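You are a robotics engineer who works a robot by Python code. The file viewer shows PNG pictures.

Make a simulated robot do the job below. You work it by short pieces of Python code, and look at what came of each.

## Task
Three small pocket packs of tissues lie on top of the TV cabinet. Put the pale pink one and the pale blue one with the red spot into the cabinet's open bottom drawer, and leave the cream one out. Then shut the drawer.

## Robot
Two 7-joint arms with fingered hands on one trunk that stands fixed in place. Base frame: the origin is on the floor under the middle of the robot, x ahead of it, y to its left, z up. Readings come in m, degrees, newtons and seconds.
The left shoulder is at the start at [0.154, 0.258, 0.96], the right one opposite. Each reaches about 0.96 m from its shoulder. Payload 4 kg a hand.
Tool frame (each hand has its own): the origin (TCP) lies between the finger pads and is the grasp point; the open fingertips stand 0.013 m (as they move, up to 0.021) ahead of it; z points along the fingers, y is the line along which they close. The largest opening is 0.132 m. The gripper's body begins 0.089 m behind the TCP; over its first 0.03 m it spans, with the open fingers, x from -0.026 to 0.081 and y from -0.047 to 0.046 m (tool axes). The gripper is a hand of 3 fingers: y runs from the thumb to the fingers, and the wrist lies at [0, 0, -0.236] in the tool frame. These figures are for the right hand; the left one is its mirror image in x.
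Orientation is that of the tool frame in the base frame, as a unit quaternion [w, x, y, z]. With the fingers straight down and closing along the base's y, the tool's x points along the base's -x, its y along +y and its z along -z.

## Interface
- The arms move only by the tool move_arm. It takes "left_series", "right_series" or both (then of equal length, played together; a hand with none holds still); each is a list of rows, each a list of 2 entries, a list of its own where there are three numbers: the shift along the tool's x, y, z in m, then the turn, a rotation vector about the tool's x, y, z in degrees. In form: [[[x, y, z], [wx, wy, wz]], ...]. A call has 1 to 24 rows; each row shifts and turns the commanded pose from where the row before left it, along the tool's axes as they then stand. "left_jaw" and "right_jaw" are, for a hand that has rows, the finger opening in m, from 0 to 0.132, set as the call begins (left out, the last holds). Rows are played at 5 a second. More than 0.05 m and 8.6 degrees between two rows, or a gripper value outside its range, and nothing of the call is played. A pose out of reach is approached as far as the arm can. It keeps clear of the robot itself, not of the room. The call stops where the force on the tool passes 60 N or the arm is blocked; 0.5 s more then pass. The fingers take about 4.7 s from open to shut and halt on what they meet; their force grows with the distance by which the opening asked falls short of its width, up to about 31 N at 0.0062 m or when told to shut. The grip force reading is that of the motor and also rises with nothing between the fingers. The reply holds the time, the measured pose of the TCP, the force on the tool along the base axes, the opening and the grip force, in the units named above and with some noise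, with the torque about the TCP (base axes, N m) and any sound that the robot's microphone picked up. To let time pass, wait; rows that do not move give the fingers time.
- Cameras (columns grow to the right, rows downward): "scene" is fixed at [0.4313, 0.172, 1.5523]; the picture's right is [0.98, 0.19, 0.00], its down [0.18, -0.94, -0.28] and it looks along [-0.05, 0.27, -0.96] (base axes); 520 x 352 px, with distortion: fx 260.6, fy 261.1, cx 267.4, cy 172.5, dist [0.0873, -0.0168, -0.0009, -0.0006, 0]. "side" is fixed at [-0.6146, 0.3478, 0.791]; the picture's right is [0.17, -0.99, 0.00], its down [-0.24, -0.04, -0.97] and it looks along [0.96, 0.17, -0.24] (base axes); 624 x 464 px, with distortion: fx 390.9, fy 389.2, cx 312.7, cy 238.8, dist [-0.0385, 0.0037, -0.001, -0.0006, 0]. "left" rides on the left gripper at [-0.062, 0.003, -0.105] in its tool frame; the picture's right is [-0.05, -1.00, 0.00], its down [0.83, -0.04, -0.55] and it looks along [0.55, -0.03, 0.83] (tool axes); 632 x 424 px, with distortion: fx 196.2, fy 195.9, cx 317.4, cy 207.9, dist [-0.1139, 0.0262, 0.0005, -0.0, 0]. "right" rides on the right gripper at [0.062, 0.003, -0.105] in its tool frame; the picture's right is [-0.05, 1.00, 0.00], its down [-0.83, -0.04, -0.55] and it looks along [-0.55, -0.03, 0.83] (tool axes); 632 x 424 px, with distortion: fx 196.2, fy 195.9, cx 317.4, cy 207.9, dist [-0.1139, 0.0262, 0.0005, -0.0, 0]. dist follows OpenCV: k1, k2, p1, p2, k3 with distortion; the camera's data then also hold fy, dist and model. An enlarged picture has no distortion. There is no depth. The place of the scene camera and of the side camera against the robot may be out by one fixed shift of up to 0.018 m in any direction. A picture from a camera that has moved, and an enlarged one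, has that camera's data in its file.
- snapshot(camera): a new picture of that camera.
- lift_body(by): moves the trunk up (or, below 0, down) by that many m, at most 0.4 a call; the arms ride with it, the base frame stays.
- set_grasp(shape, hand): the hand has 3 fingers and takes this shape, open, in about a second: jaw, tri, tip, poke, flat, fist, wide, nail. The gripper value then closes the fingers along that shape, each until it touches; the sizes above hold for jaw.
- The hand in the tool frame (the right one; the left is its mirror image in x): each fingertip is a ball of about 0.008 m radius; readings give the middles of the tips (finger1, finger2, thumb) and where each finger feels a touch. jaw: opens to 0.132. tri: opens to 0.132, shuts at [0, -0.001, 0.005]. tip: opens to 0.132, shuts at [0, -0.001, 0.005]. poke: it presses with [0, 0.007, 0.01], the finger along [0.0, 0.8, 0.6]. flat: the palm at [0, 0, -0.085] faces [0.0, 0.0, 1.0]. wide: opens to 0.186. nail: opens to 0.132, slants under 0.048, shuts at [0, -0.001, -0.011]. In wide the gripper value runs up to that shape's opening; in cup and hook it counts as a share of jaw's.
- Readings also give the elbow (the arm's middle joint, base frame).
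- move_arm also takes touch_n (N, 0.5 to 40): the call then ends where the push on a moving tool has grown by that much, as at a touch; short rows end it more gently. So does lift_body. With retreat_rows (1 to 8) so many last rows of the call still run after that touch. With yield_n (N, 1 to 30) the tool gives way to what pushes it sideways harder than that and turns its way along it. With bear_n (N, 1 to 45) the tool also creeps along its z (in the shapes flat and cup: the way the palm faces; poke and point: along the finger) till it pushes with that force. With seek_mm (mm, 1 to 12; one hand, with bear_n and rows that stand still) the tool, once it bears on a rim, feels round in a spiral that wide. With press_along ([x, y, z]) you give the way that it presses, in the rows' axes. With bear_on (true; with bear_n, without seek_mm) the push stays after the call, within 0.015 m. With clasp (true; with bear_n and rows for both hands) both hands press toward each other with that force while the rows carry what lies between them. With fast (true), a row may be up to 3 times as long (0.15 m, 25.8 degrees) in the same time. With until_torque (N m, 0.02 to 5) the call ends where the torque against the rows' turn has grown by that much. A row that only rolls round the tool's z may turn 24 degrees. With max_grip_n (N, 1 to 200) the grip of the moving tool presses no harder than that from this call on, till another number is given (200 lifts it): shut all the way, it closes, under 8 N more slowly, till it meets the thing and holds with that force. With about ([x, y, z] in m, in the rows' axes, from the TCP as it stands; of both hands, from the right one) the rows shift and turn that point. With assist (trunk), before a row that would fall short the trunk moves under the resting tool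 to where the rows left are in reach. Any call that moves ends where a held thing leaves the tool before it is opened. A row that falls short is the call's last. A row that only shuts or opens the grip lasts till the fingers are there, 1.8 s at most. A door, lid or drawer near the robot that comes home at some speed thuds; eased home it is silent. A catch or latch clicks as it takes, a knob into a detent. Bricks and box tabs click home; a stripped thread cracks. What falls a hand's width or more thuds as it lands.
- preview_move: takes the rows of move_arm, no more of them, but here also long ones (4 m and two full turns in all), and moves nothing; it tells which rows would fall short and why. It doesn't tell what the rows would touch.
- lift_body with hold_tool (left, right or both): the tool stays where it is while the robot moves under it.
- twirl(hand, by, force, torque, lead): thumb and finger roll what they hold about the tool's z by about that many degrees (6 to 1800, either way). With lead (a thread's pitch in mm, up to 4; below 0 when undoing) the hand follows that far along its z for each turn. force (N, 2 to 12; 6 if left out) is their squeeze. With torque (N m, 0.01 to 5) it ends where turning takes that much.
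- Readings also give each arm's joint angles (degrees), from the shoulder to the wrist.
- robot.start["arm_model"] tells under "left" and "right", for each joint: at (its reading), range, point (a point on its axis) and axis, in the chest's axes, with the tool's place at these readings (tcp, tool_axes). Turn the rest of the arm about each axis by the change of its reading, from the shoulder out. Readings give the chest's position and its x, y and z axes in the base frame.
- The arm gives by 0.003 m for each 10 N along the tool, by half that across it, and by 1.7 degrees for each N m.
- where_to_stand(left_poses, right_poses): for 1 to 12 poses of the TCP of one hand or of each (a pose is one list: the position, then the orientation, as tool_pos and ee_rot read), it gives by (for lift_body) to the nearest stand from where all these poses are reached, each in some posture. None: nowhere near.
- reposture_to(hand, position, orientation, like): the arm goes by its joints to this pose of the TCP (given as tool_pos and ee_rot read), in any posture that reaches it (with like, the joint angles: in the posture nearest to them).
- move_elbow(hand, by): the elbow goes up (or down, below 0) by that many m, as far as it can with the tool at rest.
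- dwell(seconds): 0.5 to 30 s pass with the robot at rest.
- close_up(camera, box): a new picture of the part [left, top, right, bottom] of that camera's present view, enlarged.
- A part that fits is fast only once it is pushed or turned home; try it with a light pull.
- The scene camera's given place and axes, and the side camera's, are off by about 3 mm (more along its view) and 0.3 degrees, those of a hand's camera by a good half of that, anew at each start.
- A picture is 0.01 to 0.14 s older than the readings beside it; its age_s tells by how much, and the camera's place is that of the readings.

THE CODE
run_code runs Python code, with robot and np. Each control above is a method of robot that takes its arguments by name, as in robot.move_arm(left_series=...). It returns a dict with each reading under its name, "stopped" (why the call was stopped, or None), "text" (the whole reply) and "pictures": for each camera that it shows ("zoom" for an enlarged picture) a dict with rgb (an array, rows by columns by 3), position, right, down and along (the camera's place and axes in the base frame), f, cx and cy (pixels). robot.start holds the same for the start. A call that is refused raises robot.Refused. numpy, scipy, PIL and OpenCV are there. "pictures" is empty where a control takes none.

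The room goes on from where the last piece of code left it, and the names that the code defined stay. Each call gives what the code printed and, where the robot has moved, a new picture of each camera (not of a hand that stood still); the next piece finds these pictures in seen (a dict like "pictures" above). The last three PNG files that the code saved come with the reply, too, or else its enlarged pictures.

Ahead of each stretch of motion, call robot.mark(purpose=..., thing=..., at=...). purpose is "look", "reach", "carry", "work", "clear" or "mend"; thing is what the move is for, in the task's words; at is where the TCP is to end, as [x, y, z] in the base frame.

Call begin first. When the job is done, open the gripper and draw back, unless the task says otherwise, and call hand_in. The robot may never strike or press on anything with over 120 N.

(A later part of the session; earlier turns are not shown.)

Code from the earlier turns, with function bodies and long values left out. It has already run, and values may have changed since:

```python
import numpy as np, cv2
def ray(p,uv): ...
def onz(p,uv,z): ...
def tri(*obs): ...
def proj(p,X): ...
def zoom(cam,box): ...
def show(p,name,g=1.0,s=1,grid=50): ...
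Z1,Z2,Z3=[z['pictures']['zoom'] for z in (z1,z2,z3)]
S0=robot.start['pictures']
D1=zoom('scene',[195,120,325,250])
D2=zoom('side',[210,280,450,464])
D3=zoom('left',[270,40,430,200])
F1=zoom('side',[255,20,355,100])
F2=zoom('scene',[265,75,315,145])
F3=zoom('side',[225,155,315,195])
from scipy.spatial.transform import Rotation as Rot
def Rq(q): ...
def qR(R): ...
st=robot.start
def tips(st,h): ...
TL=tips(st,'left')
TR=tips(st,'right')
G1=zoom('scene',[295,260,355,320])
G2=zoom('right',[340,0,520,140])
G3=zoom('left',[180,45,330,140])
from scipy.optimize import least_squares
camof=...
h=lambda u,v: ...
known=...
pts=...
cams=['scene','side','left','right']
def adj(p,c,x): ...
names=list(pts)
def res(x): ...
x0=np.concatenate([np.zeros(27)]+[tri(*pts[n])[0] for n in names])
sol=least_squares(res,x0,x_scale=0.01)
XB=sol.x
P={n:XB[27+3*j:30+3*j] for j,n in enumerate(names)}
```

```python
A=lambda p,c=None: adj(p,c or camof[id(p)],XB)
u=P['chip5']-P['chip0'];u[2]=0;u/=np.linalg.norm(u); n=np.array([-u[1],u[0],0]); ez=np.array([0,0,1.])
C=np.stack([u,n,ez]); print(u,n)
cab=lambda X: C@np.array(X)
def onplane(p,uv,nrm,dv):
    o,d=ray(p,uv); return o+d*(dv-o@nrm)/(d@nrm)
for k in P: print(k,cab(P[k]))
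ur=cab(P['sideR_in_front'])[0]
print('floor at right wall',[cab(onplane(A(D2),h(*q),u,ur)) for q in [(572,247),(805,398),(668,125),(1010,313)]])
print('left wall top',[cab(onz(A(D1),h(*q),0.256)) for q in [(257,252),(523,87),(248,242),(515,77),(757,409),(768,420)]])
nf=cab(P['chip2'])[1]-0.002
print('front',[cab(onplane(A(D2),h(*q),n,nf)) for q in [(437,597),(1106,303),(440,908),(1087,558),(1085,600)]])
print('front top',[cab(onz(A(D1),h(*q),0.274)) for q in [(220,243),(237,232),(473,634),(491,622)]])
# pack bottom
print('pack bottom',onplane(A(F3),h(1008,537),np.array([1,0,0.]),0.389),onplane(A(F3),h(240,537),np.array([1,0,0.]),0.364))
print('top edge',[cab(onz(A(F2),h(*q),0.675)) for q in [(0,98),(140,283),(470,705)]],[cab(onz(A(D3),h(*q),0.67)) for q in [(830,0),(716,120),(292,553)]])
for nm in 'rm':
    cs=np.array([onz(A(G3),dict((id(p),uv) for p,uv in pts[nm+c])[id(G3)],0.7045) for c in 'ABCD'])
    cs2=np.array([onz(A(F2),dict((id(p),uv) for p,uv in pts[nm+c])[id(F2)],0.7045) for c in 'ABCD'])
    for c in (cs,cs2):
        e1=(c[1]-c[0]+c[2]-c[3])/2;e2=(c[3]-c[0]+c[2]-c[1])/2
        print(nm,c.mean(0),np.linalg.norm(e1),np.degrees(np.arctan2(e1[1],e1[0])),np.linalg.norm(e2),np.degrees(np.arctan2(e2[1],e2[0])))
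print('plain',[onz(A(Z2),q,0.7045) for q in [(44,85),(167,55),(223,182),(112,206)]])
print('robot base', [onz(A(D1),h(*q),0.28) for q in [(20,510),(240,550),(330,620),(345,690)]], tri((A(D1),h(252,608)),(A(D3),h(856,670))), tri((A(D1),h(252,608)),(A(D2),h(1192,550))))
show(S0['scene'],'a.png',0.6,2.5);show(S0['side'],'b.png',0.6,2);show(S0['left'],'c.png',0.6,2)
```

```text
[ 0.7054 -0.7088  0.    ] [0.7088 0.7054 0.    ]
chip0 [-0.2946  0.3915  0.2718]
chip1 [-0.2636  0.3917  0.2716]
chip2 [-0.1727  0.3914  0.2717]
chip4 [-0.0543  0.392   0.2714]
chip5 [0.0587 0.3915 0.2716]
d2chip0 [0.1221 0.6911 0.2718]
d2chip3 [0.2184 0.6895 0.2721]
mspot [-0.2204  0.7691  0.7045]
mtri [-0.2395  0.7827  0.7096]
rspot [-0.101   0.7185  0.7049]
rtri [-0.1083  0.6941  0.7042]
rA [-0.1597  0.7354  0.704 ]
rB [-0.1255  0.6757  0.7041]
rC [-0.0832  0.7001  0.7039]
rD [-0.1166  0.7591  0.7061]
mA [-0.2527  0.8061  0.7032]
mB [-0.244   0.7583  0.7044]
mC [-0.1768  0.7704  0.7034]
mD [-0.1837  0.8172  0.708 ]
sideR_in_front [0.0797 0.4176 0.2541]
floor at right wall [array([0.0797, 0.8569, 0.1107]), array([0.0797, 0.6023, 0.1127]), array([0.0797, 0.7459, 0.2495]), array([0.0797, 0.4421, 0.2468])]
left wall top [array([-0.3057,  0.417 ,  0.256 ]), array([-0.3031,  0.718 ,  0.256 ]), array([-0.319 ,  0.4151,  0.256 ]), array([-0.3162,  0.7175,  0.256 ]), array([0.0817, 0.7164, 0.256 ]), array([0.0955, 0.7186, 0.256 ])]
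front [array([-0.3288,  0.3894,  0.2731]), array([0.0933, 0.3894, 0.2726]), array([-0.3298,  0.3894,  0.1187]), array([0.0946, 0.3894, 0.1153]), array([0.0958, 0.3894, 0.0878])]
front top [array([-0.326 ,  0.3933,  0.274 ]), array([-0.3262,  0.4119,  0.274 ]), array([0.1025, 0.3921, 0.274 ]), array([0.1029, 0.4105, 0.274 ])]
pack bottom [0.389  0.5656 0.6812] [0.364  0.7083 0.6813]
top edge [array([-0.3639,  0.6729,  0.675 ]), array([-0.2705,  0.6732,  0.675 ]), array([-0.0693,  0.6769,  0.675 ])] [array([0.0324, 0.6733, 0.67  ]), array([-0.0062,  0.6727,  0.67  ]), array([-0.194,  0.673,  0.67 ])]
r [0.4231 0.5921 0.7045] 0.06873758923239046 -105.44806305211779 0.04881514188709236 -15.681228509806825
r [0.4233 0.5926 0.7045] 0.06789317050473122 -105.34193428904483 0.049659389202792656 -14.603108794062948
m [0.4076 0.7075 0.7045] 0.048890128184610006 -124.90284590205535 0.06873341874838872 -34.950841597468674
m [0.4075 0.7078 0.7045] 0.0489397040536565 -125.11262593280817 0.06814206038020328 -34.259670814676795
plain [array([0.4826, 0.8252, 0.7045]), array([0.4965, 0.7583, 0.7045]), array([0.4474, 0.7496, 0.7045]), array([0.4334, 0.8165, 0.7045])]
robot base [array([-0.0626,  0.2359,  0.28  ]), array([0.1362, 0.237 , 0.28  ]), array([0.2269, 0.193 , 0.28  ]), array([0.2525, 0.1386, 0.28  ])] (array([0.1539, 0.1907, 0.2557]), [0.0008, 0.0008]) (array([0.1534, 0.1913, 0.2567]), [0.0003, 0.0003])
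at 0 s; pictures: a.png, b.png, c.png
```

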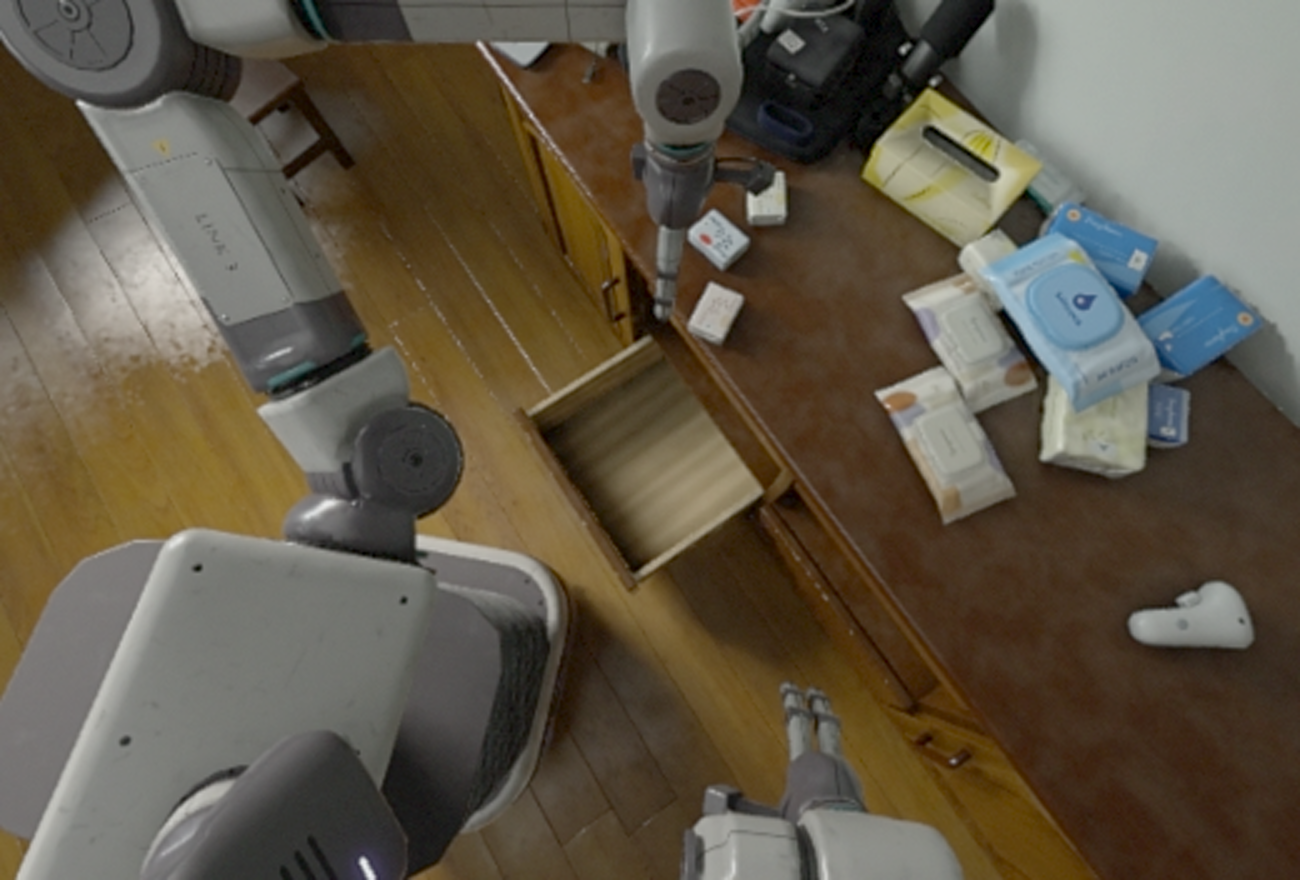

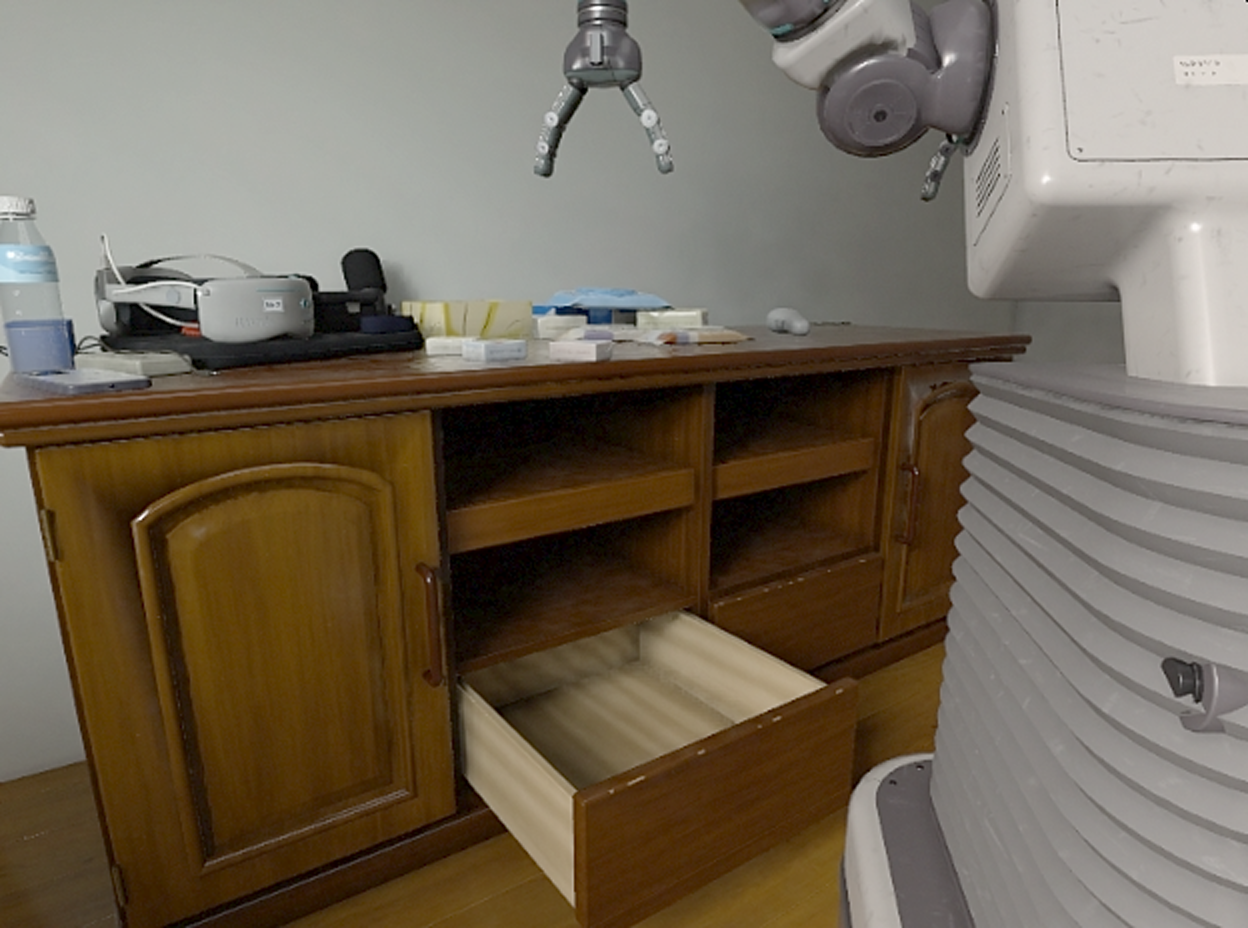

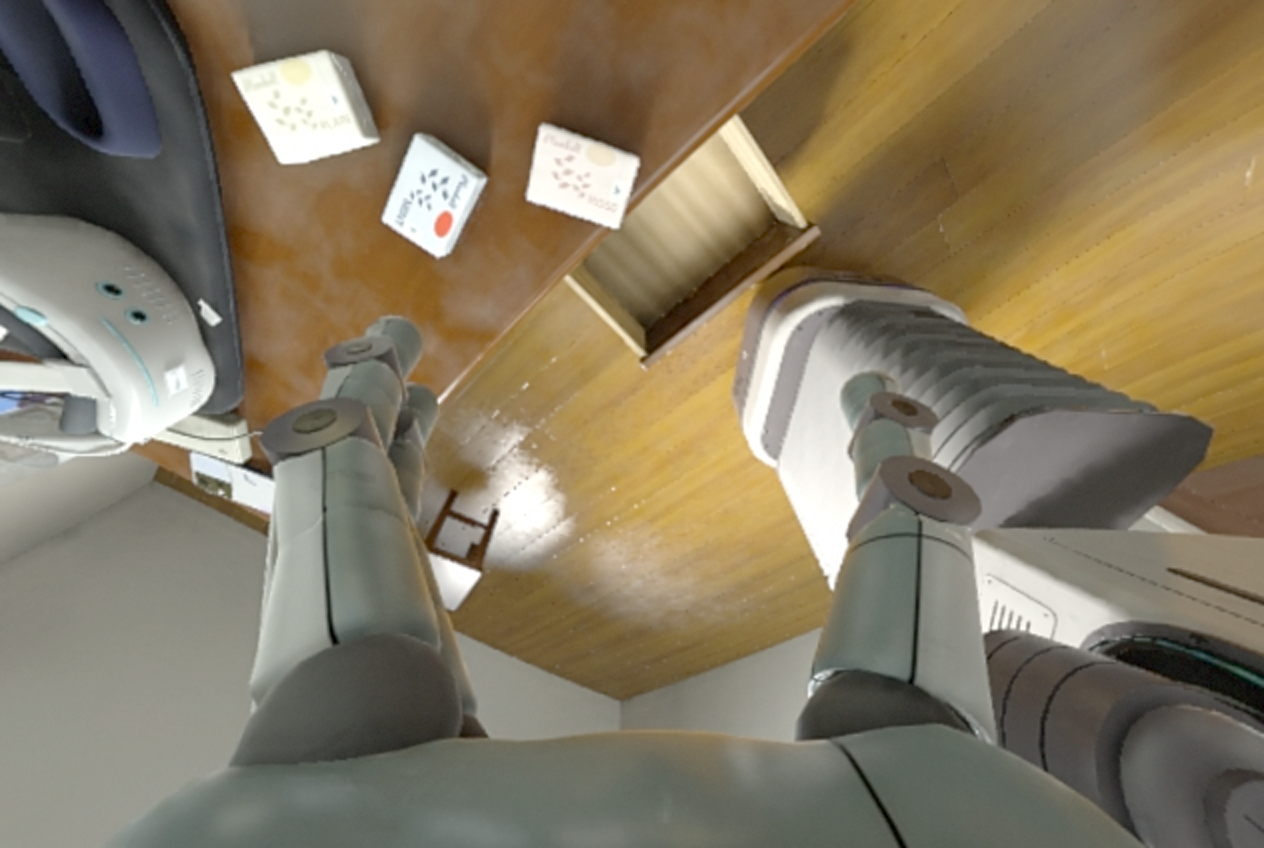

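```python
from scipy.spatial.transform import Slerp
from scipy.interpolate import PchipInterpolator
W=lambda uu,nn,z: C.T@np.array([uu,nn,z])
def Rdown(ydeg,tilt=0):
    a=np.radians(ydeg); y=np.array([np.cos(a),np.sin(a),0]); z=np.array([0,0,-1.]); R=np.stack([np.cross(y,z),y,z],1)
    return Rot.from_rotvec(u*np.radians(tilt)).as_matrix()@R   # tilt: fingers lean toward the cabinet
def torows(p0,R0,poses):
    rows=[]
    for p,R in poses:
        rows.append([[float(a) for a in R0.T@(p-p0)],[float(a) for a in np.degrees(Rot.from_matrix(R0.T@R).as_rotvec())]]); p0,R0=p,R
    return rows
def cur(): return np.array(st['left_tool_pos']),Rq(st['left_ee_rot'])
def path(wps,step=0.04,ang=7.5,start=None):
    p0,R0=start or cur(); ps=[p0]+[np.array(w[0],float) for w in wps]; Rs=[R0]+[w[1] for w in wps]
    d=[max(np.linalg.norm(ps[i+1]-ps[i])/step,np.degrees(Rot.from_matrix(Rs[i].T@Rs[i+1]).magnitude())/ang,1e-3) for i in range(len(wps))]
    t=np.concatenate([[0],np.cumsum(d)]); N=int(np.ceil(t[-1]))
    f=PchipInterpolator(t,np.array(ps)); s=Slerp(t,Rot.from_matrix(np.array(Rs)))
    return [(f(x),s(min(x,t[-1])).as_matrix()) for x in np.linspace(0,t[-1],N+1)[1:]]
def fk(s):
    m=robot.start['arm_model']['left']; pts_=np.array(m['point']+[m['tcp']]); ax=np.array(m['axis'])
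    for i in range(7):
        R=Rot.from_rotvec(ax[i]*np.radians(s['left_joint angles'][i]-m['at'][i])).as_matrix()
        pts_[i+1:]=(pts_[i+1:]-pts_[i])@R.T+pts_[i]; ax[i+1:]=ax[i+1:]@R.T
    return np.array(s['chest position'])+pts_@np.array(s['chest axes'])
def rep(r):
    global st; st=r
    print('\n'.join(l for l in r['text'].split('\n') if not l.startswith('right_') and not l.startswith('chest axes')))
    print('stopped:',r['stopped'],'| tcp in cabinet axes',cab(r['left_tool_pos']),'elbow',cab(r['left_elbow']))
def go(poses,**k):
    r=robot.move_arm(left_series=torows(*cur(),poses),**k); rep(r); return r
print(fk(st)); print(Rdown(135,30)[:,2])
pink=np.array([0.4232,0.5923,0.705]); mint=np.array([0.4076,0.7076,0.705])
Rp=Rdown(164.7); Rm=Rdown(145.3); Rd=Rdown(135)
route=[(pink+[0,0,0.06],Rp),(pink,Rp),(pink+[0,0,0.05],Rp),(W(-0.08,0.52,0.72),Rd),(W(-0.05,0.52,0.137),Rd),(W(-0.1,0.52,0.75),Rd),(mint+[0,0,0.06],Rm),(mint,Rm)]
print(robot.preview_move(left_series=torows(*cur(),route)))
route=[(mint+[0,0,0.06],Rm),(W(-0.18,0.52,0.72),Rd),(W(-0.18,0.52,0.137),Rd),(W(-0.18,0.50,0.33),Rd),(W(-0.14,0.34,0.33),Rdown(135,20)),(W(-0.14,0.34,0.23),Rdown(135,20)),(W(-0.14,0.67,0.23),Rdown(135,45))]
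print(robot.preview_move(left_series=torows(*cur(),route)))
```

```text
[[ 0.1545  0.1834  0.9609]
 [ 0.1545  0.2569  0.9609]
 [ 0.0992  0.3198  1.019 ]
 [-0.004   0.4837  1.1604]
 [ 0.1045  0.5405  1.1738]
 [ 0.3657  0.5462  1.1622]
 [ 0.366   0.5462  1.1071]
 [ 0.3669  0.5463  0.9258]]
[ 0.3544  0.3527 -0.866 ]
{'stopped': None, 'text': 'every row is in reach\nleft fingertips at the last pose, as now bent (base frame): [[0.352, 0.758, 0.701], [0.338, 0.739, 0.701], [0.468, 0.664, 0.703]]', 'every row is in reach': '', 'left fingertips at the last pose, as now bent (base frame)': [[0.352, 0.758, 0.701], [0.338, 0.739, 0.701], [0.468, 0.664, 0.703]], 'pictures': {}}
{'stopped': None, 'text': 'left hand would fall short: row 2, 3, 5, 6, 7 (row 2: joint 2 at its end (1 is at the shoulder); short by 0.03 m and 1.0 degrees; another posture of the arm reaches the last pose; with assist the robot looks for a place from which the rows are in reach)\nleft fingertips at the last pose, as now bent (base frame): [[0.332, 0.631, 0.236], [0.32, 0.619, 0.219], [0.431, 0.519, 0.229]]', 'left hand would fall short': 'row 2, 3, 5, 6, 7 (row 2: joint 2 at its end (1 is at the shoulder); short by 0.03 m and 1.0 degrees; another posture of the arm reaches the last pose; with assist the robot looks for a place from which the rows are in reach)', 'left fingertips at the last pose, as now bent (base frame)': [[0.332, 0.631, 0.236], [0.32, 0.619, 0.219], [0.431, 0.519, 0.229]], 'pictures': {}}
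at 0 s; pictures: scene, side
```

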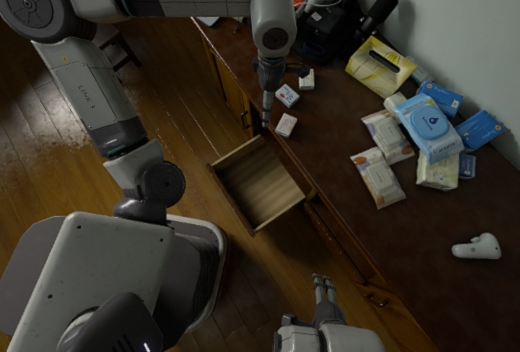

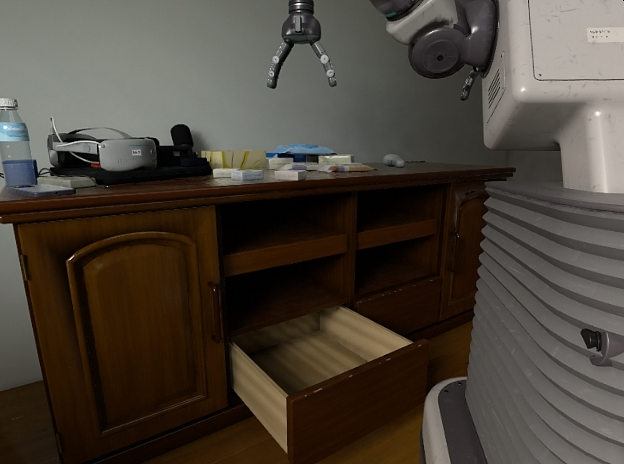

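```python
m=robot.start['arm_model']['left']; lo,hi=np.array(m['range']).T
def FK(q,s=None):
    s=s or st
    p=np.array(m['point']+[m['tcp']]); ax=np.array(m['axis']); T=np.array(m['tool_axes']).T
    for i in range(7):
        R=cv2.Rodrigues(ax[i]*np.radians(q[i]-m['at'][i]))[0]
        p[i+1:]=(p[i+1:]-p[i])@R.T+p[i]; ax[i+1:]=ax[i+1:]@R.T; T=R@T
    Cx=np.array(s['chest axes'])
    return np.array(s['chest position'])+p@Cx, Cx.T@T
def IK(p,R,q0,w=1e-5):
    def f(q):
        P_,T=FK(q); return np.concatenate([P_[-1]-p,0.3*cv2.Rodrigues(R.T@T)[0].ravel(),w*(q-q0)])
    r=least_squares(f,np.clip(q0,lo+.1,hi-.1),bounds=(lo,hi),max_nfev=60); return r.x,np.linalg.norm(r.fun[:6])
rng=np.random.default_rng(0)
keys={'pink_above':(pink+[0,0,0.07],Rp),'mint':(mint,Rm),'over':(W(-0.1,0.52,0.72),Rd),'in':(W(-0.05,0.52,0.137),Rd),'push0':(W(-0.14,0.34,0.23),Rdown(135,20)),'push1':(W(-0.14,0.67,0.23),Rdown(135,45))}
for k,(p,R) in keys.items():
    print(k); out=[]
    for t in range(14):
        q,e=IK(p,R,rng.uniform(lo,hi))
        if e<0.002: out.append(q)
    for q in sorted(out,key=lambda q:q[1]): print('  ',np.round(q),FK(q)[0][3])
```

```text
pink_above
   [ 123.  -13.   86.  127.   81.   91. -130.] [0.4903 0.2136 1.0025]
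   [ 132.  -13.   91.  127.   76.   83. -128.] [0.4807 0.2141 1.0511]
   [ -16.   64.   67.  106. -104.  115.  -24.] [0.0812 0.5747 0.8609]
   [ -22.   65.   70.  106. -101.  112.  -23.] [0.0751 0.5774 0.8753]
   [-31.  66.  76. 106. -98. 109. -23.] [0.0679 0.5803 0.8954]
   [-32.  66.  76. 106. -98. 108. -23.] [0.067  0.5806 0.8981]
   [-45.  67.  85. 106. -94. 104. -22.] [0.0595 0.5826 0.9251]
   [100. 114. -72. 106. -83.  91. -23.] [0.0496 0.5789 1.0022]
   [ 94. 115. -68. 106. -81.  88. -23.] [0.0496 0.5766 1.017 ]
   [ 41. 139. -51. 109. -45.  56. -40.] [0.1124 0.4972 1.1993]
mint
   [105.   9.  84.  88. -79. -97.  50.] [0.479  0.3428 0.9002]
   [104.   9.  83.  88. -78. -98.  50.] [0.4782 0.3431 0.8965]
   [  85.   11.   78.  108.  116.  115. -145.] [0.4376 0.353  0.7966]
   [ 159.   19.  111.  107.   51.   50. -138.] [0.3891 0.3967 1.1653]
   [ 164.   21.  113.  106.   45.   47. -134.] [0.3698 0.4084 1.1778]
   [   1.   56.   59.   90. -125.  115.  -68.] [0.0969 0.5523 0.8003]
   [ -20.   61.   60.  109.   74. -105.  138.] [0.0615 0.5663 0.8513]
   [ -23.   63.   67.   88. -108.  103.  -62.] [0.066  0.5732 0.8688]
   [123. 114. -97. 109.  87. -90. 140.] [0.0448 0.5795 0.9447]
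over
   [ 98. 137. -81. 143. -85.  77. -39.] [-0.0596  0.5114  1.0369]
   [ 69. 144. -68. 143. -73.  56. -44.] [-0.0146  0.4783  1.1578]
   [ 69. 145. -68. 143. -73.  56. -44.] [-0.014   0.4778  1.1588]
   [ 63. 147. -67. 144. -70.  51. -46.] [0.0012 0.4662 1.1824]
in
   [  39.  -23.   94.   71.  164.   48. -128.] [0.2276 0.1555 0.6435]
   [ 40. -22.  76.  62. -26. -48.  77.] [0.2403 0.1587 0.6457]
   [ 66. -14. 124.  59. -48. -35.  51.] [0.3552 0.2027 0.6904]
   [  11.   33.  -19.   60. -140.   40.  -48.] [0.1082 0.4334 0.6727]
   [ 16.  41. -50.  73.  27. -37. 172.] [0.125  0.4596 0.6881]
   [ 16.  41. -50.  73.  27. -37. 172.] [0.125  0.4596 0.6881]
   [ 16.  41. -50.  73.  27. -37. 172.] [0.125  0.4596 0.6881]
   [  62.   44. -121.   57. -104.   12.   -8.] [0.2958 0.4736 0.7386]
   [  58.   46. -113.   57. -107.   15.  -11.] [0.2796 0.4801 0.7353]
   [  57.   46. -111.   57. -107.   15.  -12.] [0.2772 0.4809 0.7348]
push0
   [-29. -23.  15.  95. -21. -20. 126.] [-0.0854  0.1315  0.7533]
   [ -32.  -14.   24.   96. -164.   20.  -82.] [-0.1116  0.185   0.7599]
   [-33.  -5.   1.  92. -42. -22. 168.] [-0.1208  0.2274  0.7616]
   [-34.  14.   2. 102. 164.  31. -20.] [-0.1167  0.3377  0.7703]
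   [-21.  43. -29. 104. 156.  48.  22.] [-0.0176  0.4761  0.7642]
   [ -9.  51. -47. 103. 157.  54.  34.] [0.0381 0.5051 0.7579]
   [ 21.  56. -85. 103. 162.  61.  53.] [0.1391 0.5201 0.7445]
   [ 167.  132.  124.   92.  -40.  -51. -126.] [0.012  0.4899 0.7565]
   [ 165.  134.  127.   92.  -41.  -50. -128.] [0.0017 0.4843 0.7576]
   [161. 135. 147. 104. 156.  49.  25.] [-0.0045  0.4846  0.7627]
push1
   [ 21. -18.  59.  80.  22. -19.  55.] [0.1428 0.1747 0.63  ]
   [ 12. -13.  43.  75.  -1. -11.  92.] [0.095  0.2022 0.6295]
   [ 10. -11.  40.  74.  -9.  -9. 103.] [0.0861 0.2099 0.63  ]
   [  -2.    5.   34.   72. -164.    8.  -81.] [0.0214 0.3025 0.6501]
   [ -5.  15.  22.  78. 164.  16. -35.] [0.0093 0.3533 0.6676]
   [  -2.   39.  -25.   66.  -57.  -33. -130.] [0.0505 0.4624 0.7093]
   [  2.  48. -25.  81. 149.  40.  27.] [0.0818 0.5002 0.7331]
   [   5.   49.  -44.   67.  -49.  -40. -121.] [0.0871 0.4973 0.7284]
   [ 10.  54. -41.  81. 151.  44.  37.] [0.116  0.5188 0.7458]
   [  14.   54.  -62.   68.  -43.  -45. -114.] [0.1216 0.5161 0.7416]
   [  53.   57. -123.   70.  -25.  -55.  -93.] [0.2328 0.5259 0.7663]
   [  47.   58. -114.   70.  -28.  -54.  -97.] [0.2151 0.5287 0.7639]
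at 0 s; pictures: none, as the robot has not moved
```

```python
def full(u1,u2,nn=0.53):
    return [(pink+[0,0,0.06],Rp),(pink,Rp),(pink+[0,0,0.035],Rp),(W(-0.12,0.59,0.72),Rdown(150)),(W(-0.11,0.545,0.60),Rd),(W(u1,nn,0.35),Rd),(W(u1,nn,0.137),Rd),
     (W(u1,nn,0.3),Rd),(W(-0.15,0.545,0.60),Rd),(W(-0.18,0.59,0.75),Rd),(mint+[0,0,0.06],Rm),(mint,Rm),(mint+[0,0,0.035],Rm),(W(-0.2,0.59,0.72),Rd),(W(-0.19,0.545,0.60),Rd),(W(u2,nn,0.137),Rd),
     (W(u2,0.5,0.33),Rd),(W(-0.14,0.34,0.33),Rdown(135,20)),(W(-0.14,0.34,0.24),Rdown(135,20)),(W(-0.14,0.67,0.24),Rdown(135,42))]
for a in [(-0.06,-0.18),(-0.18,-0.06),(-0.09,-0.2)]:
    try: print(a,robot.preview_move(left_series=torows(*cur(),full(*a)))['text'])
    except robot.Refused as e: print(e)
```

```text
(-0.06, -0.18) left hand would fall short: row 18, 19, 20 (row 18: joint 5 at its end (1 is at the shoulder); short by 0.112 m and 14.0 degrees; another posture of the arm reaches the last pose; with assist the robot looks for a place from which the rows are in reach)
left fingertips at the last pose, as now bent (base frame): [[0.332, 0.632, 0.246], [0.319, 0.619, 0.229], [0.43, 0.519, 0.239]]
(-0.18, -0.06) left hand would fall short: row 18, 19, 20 (row 18: joint 5 at its end (1 is at the shoulder); short by 0.105 m and 12.0 degrees; another posture of the arm reaches the last pose; with assist the robot looks for a place from which the rows are in reach)
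left fingertips at the last pose, as now bent (base frame): [[0.332, 0.632, 0.246], [0.319, 0.619, 0.229], [0.43, 0.519, 0.239]]
(-0.09, -0.2) left hand would fall short: row 18, 19, 20 (row 18: joint 5 at its end (1 is at the shoulder); short by 0.123 m and 15.0 degrees; another posture of the arm reaches the last pose; with assist the robot looks for a place from which the rows are in reach)
left fingertips at the last pose, as now bent (base frame): [[0.332, 0.632, 0.246], [0.319, 0.619, 0.229], [0.43, 0.519, 0.239]]
at 0 s; pictures: scene, side
```

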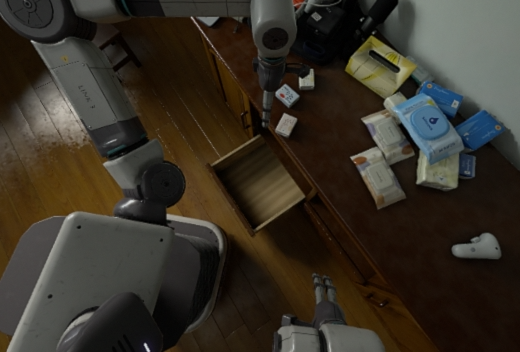

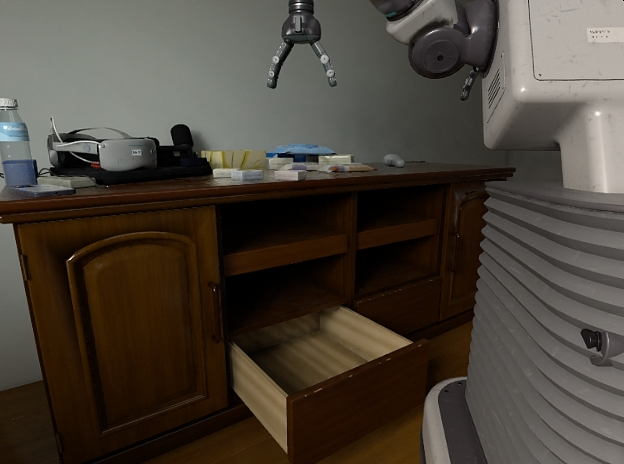

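```python
robot.mark(purpose='reach',thing='pale pink pack of tissues',at=[float(a) for a in pink])
r=go(path([(pink+[-0.008,-0.007,0.10],Rdown(150)),(pink+[0,0,0.045],Rp)],step=0.025,ang=7),left_jaw=0.076)
H1=zoom('left',[200,130,440,330]); show(H1,'a.png',0.8,2)
```

```text
time_s: 3.4
left_tool_pos: [0.4225, 0.5894, 0.7523]
left_ee_rot: [0.001, -0.607, 0.795, 0.0]
left_wrist_force: [-0.3, -1.0, -0.6]
left_ft_torque: [0.02, -0.01, 0.0]
left_gripper_width: 0.076
left_grasp_force: 0.0
left_shape: jaw
left_fingertips: [[-0.0121, 0.0461, 0.0043], [0.0121, 0.0457, 0.0052], [0.0002, -0.0473, 0.0035]]
left_joint angles: [58.1, 127.8, -54.7, 109.2, -63.3, 66.0, -28.6]
left_elbow: [0.0723, 0.5441, 1.1289]
left joints allow a turn about the tool's z of: [150.0, -220.0]
trunk travel left (down, up): [-0.037, 0.424]
chest position: [0.1242, 0.0009, 0.9765]
stopped: None | tcp in cabinet axes [-0.1198  0.7152  0.7523] elbow [-0.3347  0.435   1.1289]
at 3 s; pictures: scene, left, side, a.png
```

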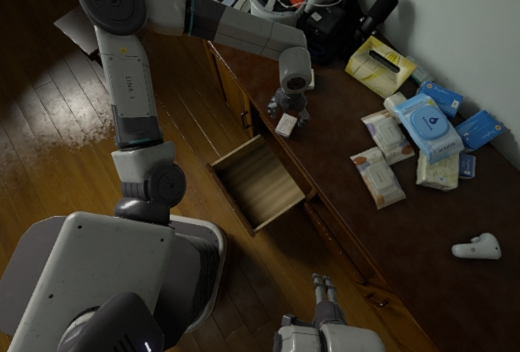

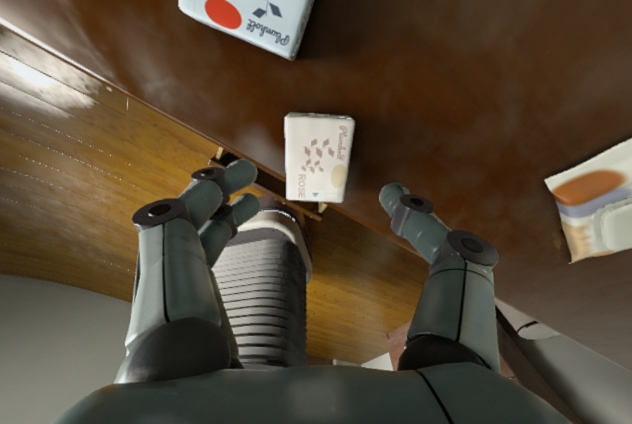

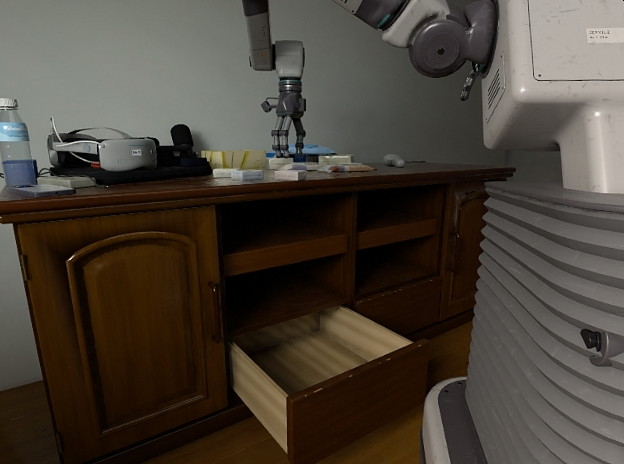

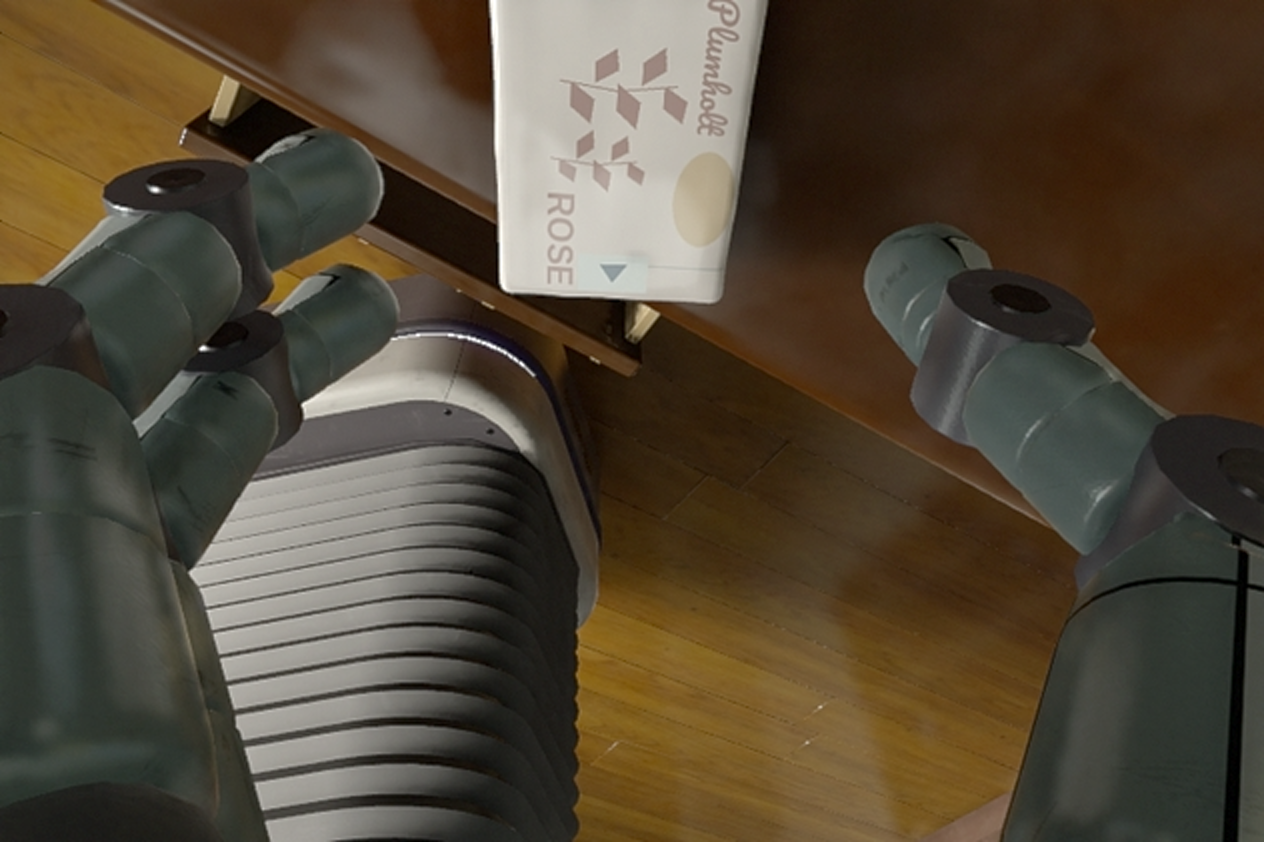

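```python
print(tri((H1,h(703,199)),(G3,h(1018,342))),tri((H1,h(613,271)),(G3,h(1082,489))))
L=seen['left']
cs=np.array([onz(L,q,0.7045) for q in [(284.5,117),(286,201),(343.5,202.5),(355,120)]]);print(cs,cs.mean(0))
print(onz(H1,h(703,199),0.7045),P['rspot'],onz(H1,h(613,271),0.7045),P['rtri'])
print(tri((L,(223,14)),(G3,h(410,605))))
print(proj(L,tips(st,'left')))
```

```text
(array([0.4373, 0.5785, 0.7014]), [0.0002, 0.0002]) (array([0.4146, 0.566 , 0.7032]), [0.0001, 0.0001])
[[0.4069 0.6342 0.7045]
 [0.3873 0.5655 0.7045]
 [0.4379 0.5529 0.7045]
 [0.4563 0.6215 0.7045]] [0.4221 0.5935 0.7045]
[0.4374 0.5799 0.7045] [0.4381 0.5784 0.7049] [0.4148 0.5667 0.7045] [0.4156 0.5663 0.7042]
(array([0.3871, 0.7009, 0.7015]), [0.0004, 0.0004])
[[243.6242 174.9181]
 [249.9159 207.5571]
 [392.239  200.2499]]
at 3 s; pictures: none, as the robot has not moved
```

```python
pink=np.array([0.4223,0.5928,0.697])
robot.mark(purpose='reach',thing='pale pink pack of tissues',at=[float(a) for a in pink])
r=go([(pink+[0,0,dz],Rp) for dz in (0.036,0.019,0.007,0)])
r=robot.move_arm(left_series=[[[0,0,0],[0,0,0]]],left_jaw=0.04,max_grip_n=10); rep(r)
show(zoom('side',[235,125,335,200]),'a.png',0.8,1.5)
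```

```text
time_s: 4.7
left_tool_pos: [0.4217, 0.5932, 0.695]
left_ee_rot: [0.001, -0.607, 0.795, 0.0]
left_wrist_force: [0.8, -0.5, 0.5]
left_ft_torque: [0.01, -0.01, -0.01]
left_gripper_width: 0.076
left_grasp_force: 0.0
left_shape: jaw
left_fingertips: [[-0.0121, 0.0461, 0.0043], [0.0121, 0.0457, 0.0052], [0.0002, -0.0473, 0.0035]]
left_joint angles: [55.4, 123.5, -58.7, 108.2, -66.7, 59.6, -27.7]
left_elbow: [0.0875, 0.5572, 1.1099]
left joints allow a turn about the tool's z of: [140.0, -230.0]
trunk travel left (down, up): [-0.037, 0.424]
chest position: [0.1235, 0.0021, 0.9758]
stopped: None | tcp in cabinet axes [-0.123   0.7173  0.695 ] elbow [-0.3332  0.4551  1.1099]
time_s: 6.2
left_tool_pos: [0.4217, 0.5937, 0.6951]
left_ee_rot: [0.001, -0.607, 0.795, 0.0]
left_wrist_force: [0.5, -0.1, 0.6]
left_mean force: [0.02, 0.12, 0.07]
left_ft_torque: [0.0, -0.01, -0.01]
left_gripper_width: 0.0351
left_grasp_force: 3.8
left_shape: jaw
left_fingertips: [[-0.0118, 0.0237, 0.0041], [0.0119, 0.0238, 0.0039], [0.0003, -0.0226, 0.0025]]
left_joint angles: [55.4, 123.5, -58.7, 108.2, -66.7, 59.6, -27.7]
left_elbow: [0.0875, 0.5572, 1.1099]
left joints allow a turn about the tool's z of: [140.0, -230.0]
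trunk travel left (down, up): [-0.037, 0.424]
chest position: [0.1235, 0.0021, 0.9758]
stopped: None | tcp in cabinet axes [-0.1234  0.7177  0.6951] elbow [-0.3332  0.4551  1.1099]
at 6 s; pictures: scene, left, side, a.png
```

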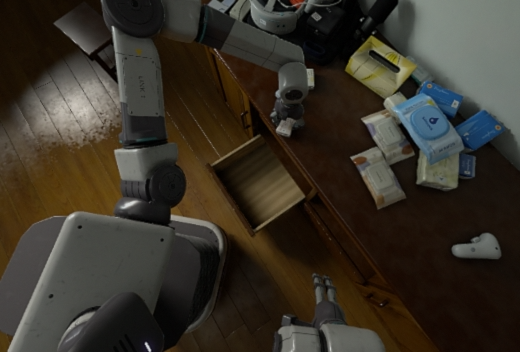

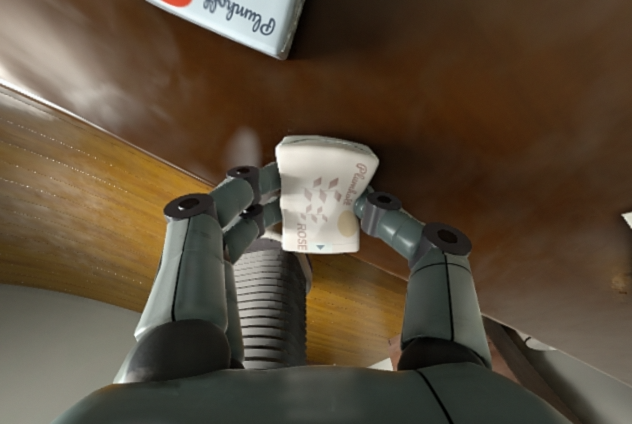

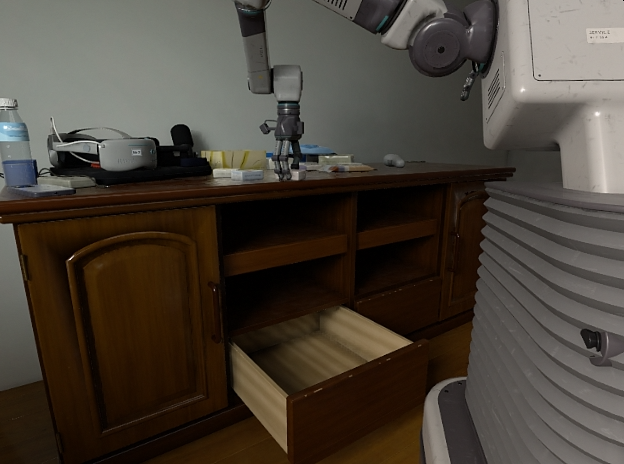

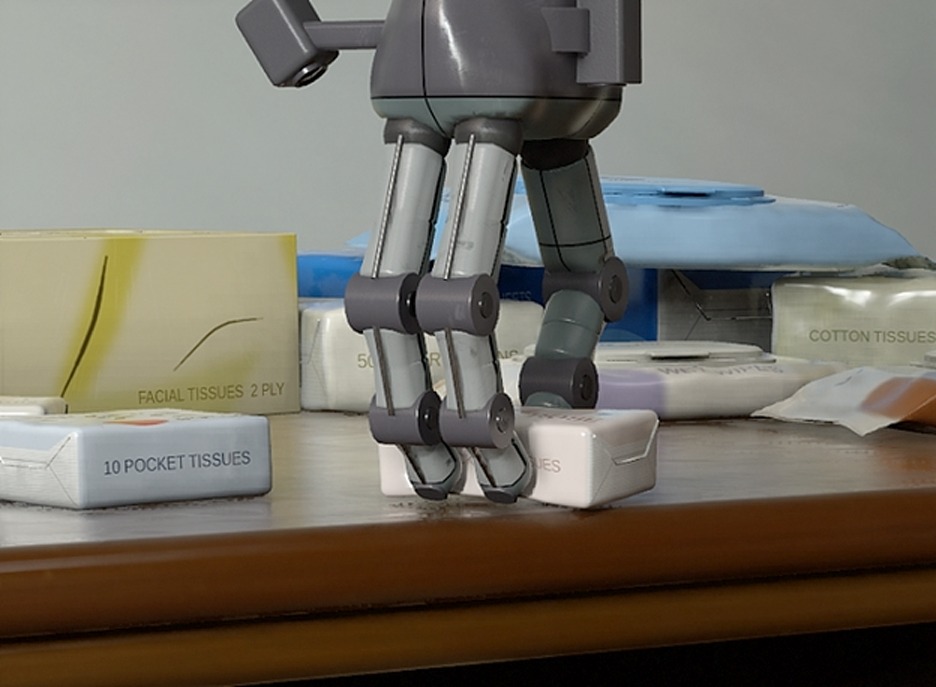

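```python
p0,R0=cur()
U1=-0.06
up=[(p0+[0,0,0.008],R0),(p0+[0,0,0.024],R0)]
ps=up+path([(W(-0.122,0.68,0.738),Rdown(160)),(W(-0.12,0.59,0.715),Rdown(148)),(W(-0.11,0.54,0.60),Rd),(W(U1,0.53,0.35),Rd),(W(U1,0.53,0.20),Rd)],step=0.04,start=up[-1])+[(W(U1,0.53,0.175),Rd),(W(U1,0.53,0.162),Rd)]
rows=torows(p0,R0,ps); print(len(rows),max(np.linalg.norm(a[0]) for a in rows))
pv=robot.preview_move(left_series=rows)['text']; print(pv)
if pv.startswith('every'):
    robot.mark(purpose='carry',thing='pale pink pack of tissues',at=[float(a) for a in W(U1,0.53,0.128)])
    r=go(ps)
    D4=zoom('side',[210,260,450,440]); show(D4,'a.png',0.6,2)
```

```text
21 0.044500290240845834
every row is in reach
left fingertips at the last pose, as now bent (base frame): [[0.324, 0.441, 0.159], [0.307, 0.424, 0.159], [0.349, 0.398, 0.161]]
time_s: 11.0
left_tool_pos: [0.3313, 0.4141, 0.1642]
left_ee_rot: [-0.005, -0.383, 0.924, -0.002]
left_wrist_force: [0.2, 0.0, -1.1]
left_ft_torque: [0.0, 0.03, 0.03]
left_gripper_width: 0.0336
left_grasp_force: 0.6
left_shape: jaw
left_fingertips: [[-0.0121, 0.025, 0.0055], [0.012, 0.0254, 0.0053], [0.0008, -0.0267, 0.0053]]
left_joint angles: [43.7, 54.4, -85.4, 65.9, -118.4, 24.4, -16.9]
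left_elbow: [0.2216, 0.515, 0.7479]
left joints allow a turn about the tool's z of: [200.0, -250.0]
trunk travel left (down, up): [-0.037, 0.424]
chest position: [0.1229, 0.0014, 0.9776]
stopped: None | tcp in cabinet axes [-0.0598  0.5269  0.1642] elbow [-0.2087  0.5203  0.7479]
at 12 s; pictures: scene, left, side, a.png
```

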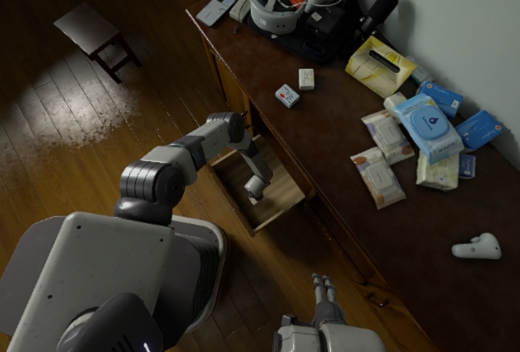

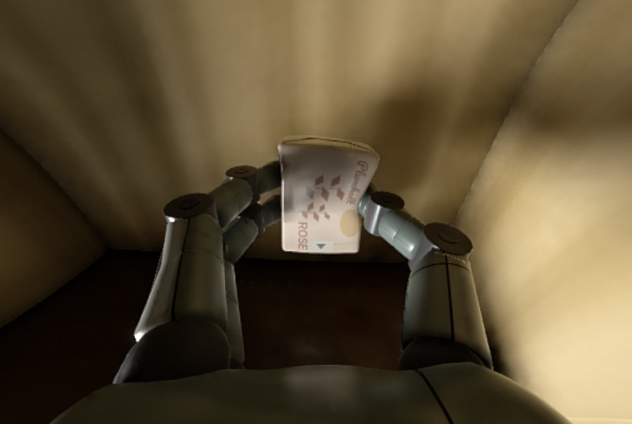

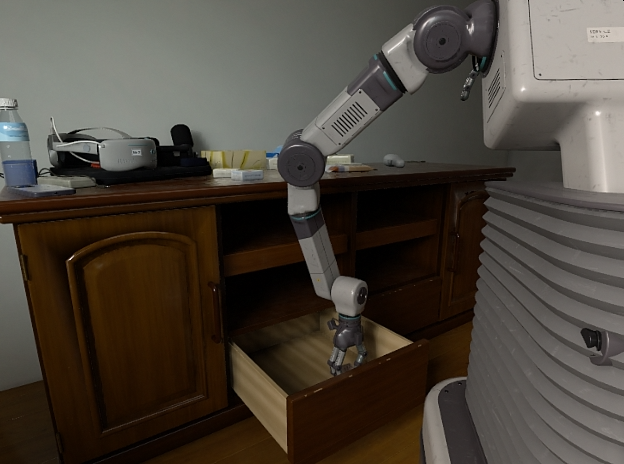

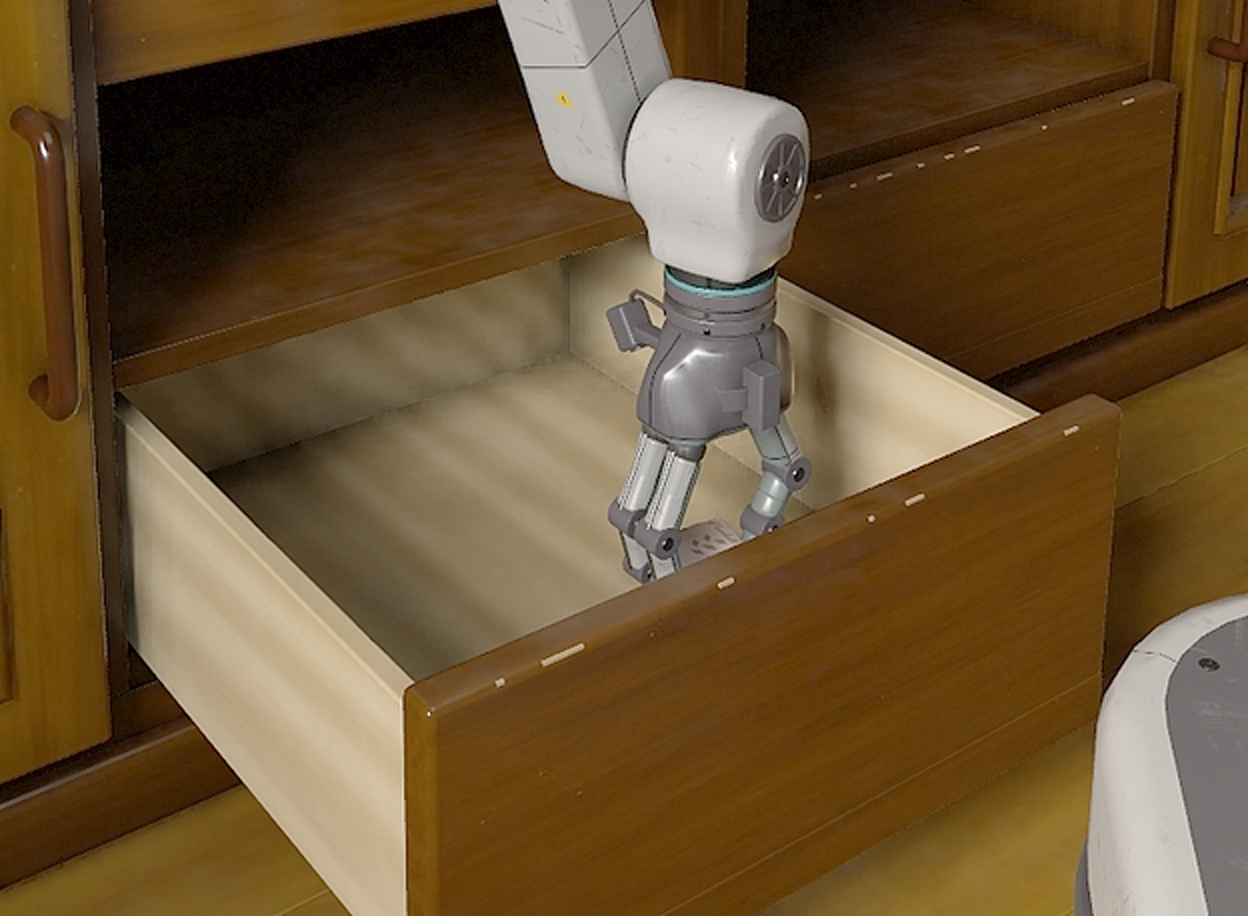

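```python
L=seen['left']
for z in (0.106,0.112,0.118):
    print(z,[cab(onz(L,q,z))[:2] for q in [(2,131),(108,249),(576,2),(458,213),(290,260)]])
```

```text
0.106 [array([-0.3271,  0.5463]), array([-0.3312,  0.4017]), array([0.0914, 0.6433]), array([0.0935, 0.4839]), array([-0.0872,  0.4033])]
0.112 [array([-0.3174,  0.5479]), array([-0.3213,  0.4088]), array([0.0856, 0.6414]), array([0.0876, 0.4879]), array([-0.0864,  0.4103])]
0.118 [array([-0.3076,  0.5496]), array([-0.3114,  0.4158]), array([0.0798, 0.6395]), array([0.0817, 0.4919]), array([-0.0856,  0.4173])]
at 12 s; pictures: none, as the robot has not moved
```

```python
p0,R0=cur()
r=go([(np.array([p0[0],p0[1],z]),R0) for z in np.linspace(p0[2],0.127,9)[1:]],touch_n=2.0)
```

```text
time_s: 16.2
left_tool_pos: [0.3317, 0.4167, 0.1308]
left_ee_rot: [-0.003, -0.384, 0.923, -0.002]
left_wrist_force: [0.1, -0.7, 0.9]
left_ft_torque: [-0.01, 0.01, 0.0]
left_gripper_width: 0.0341
left_grasp_force: 0.8
left_shape: jaw
left_fingertips: [[-0.0117, 0.0262, 0.0053], [0.0118, 0.026, 0.0054], [0.0008, -0.0267, 0.0053]]
left_touch: [-, -, [-0.0043, -0.0301, 0.0149]]
left_joint angles: [43.5, 48.5, -87.5, 55.5, -110.1, 20.4, -25.2]
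left_elbow: [0.2328, 0.4918, 0.7258]
left joints allow a turn about the tool's z of: [150.0, -250.0]
trunk travel left (down, up): [-0.037, 0.425]
chest position: [0.1236, 0.002, 0.9766]
stopped in row 8 (left hand): the force on the tool changed by as much as was asked; the commanded pose now lies on the row's line, as far along as the tool got
stopped: stopped in row 8 (left hand): the force on the tool changed by as much as was asked; the commanded pose now lies on the row's line, as far along as the tool got | tcp in cabinet axes [-0.0614  0.5291  0.1308] elbow [-0.1844  0.5119  0.7258]
at 17 s; pictures: scene, left, side
```

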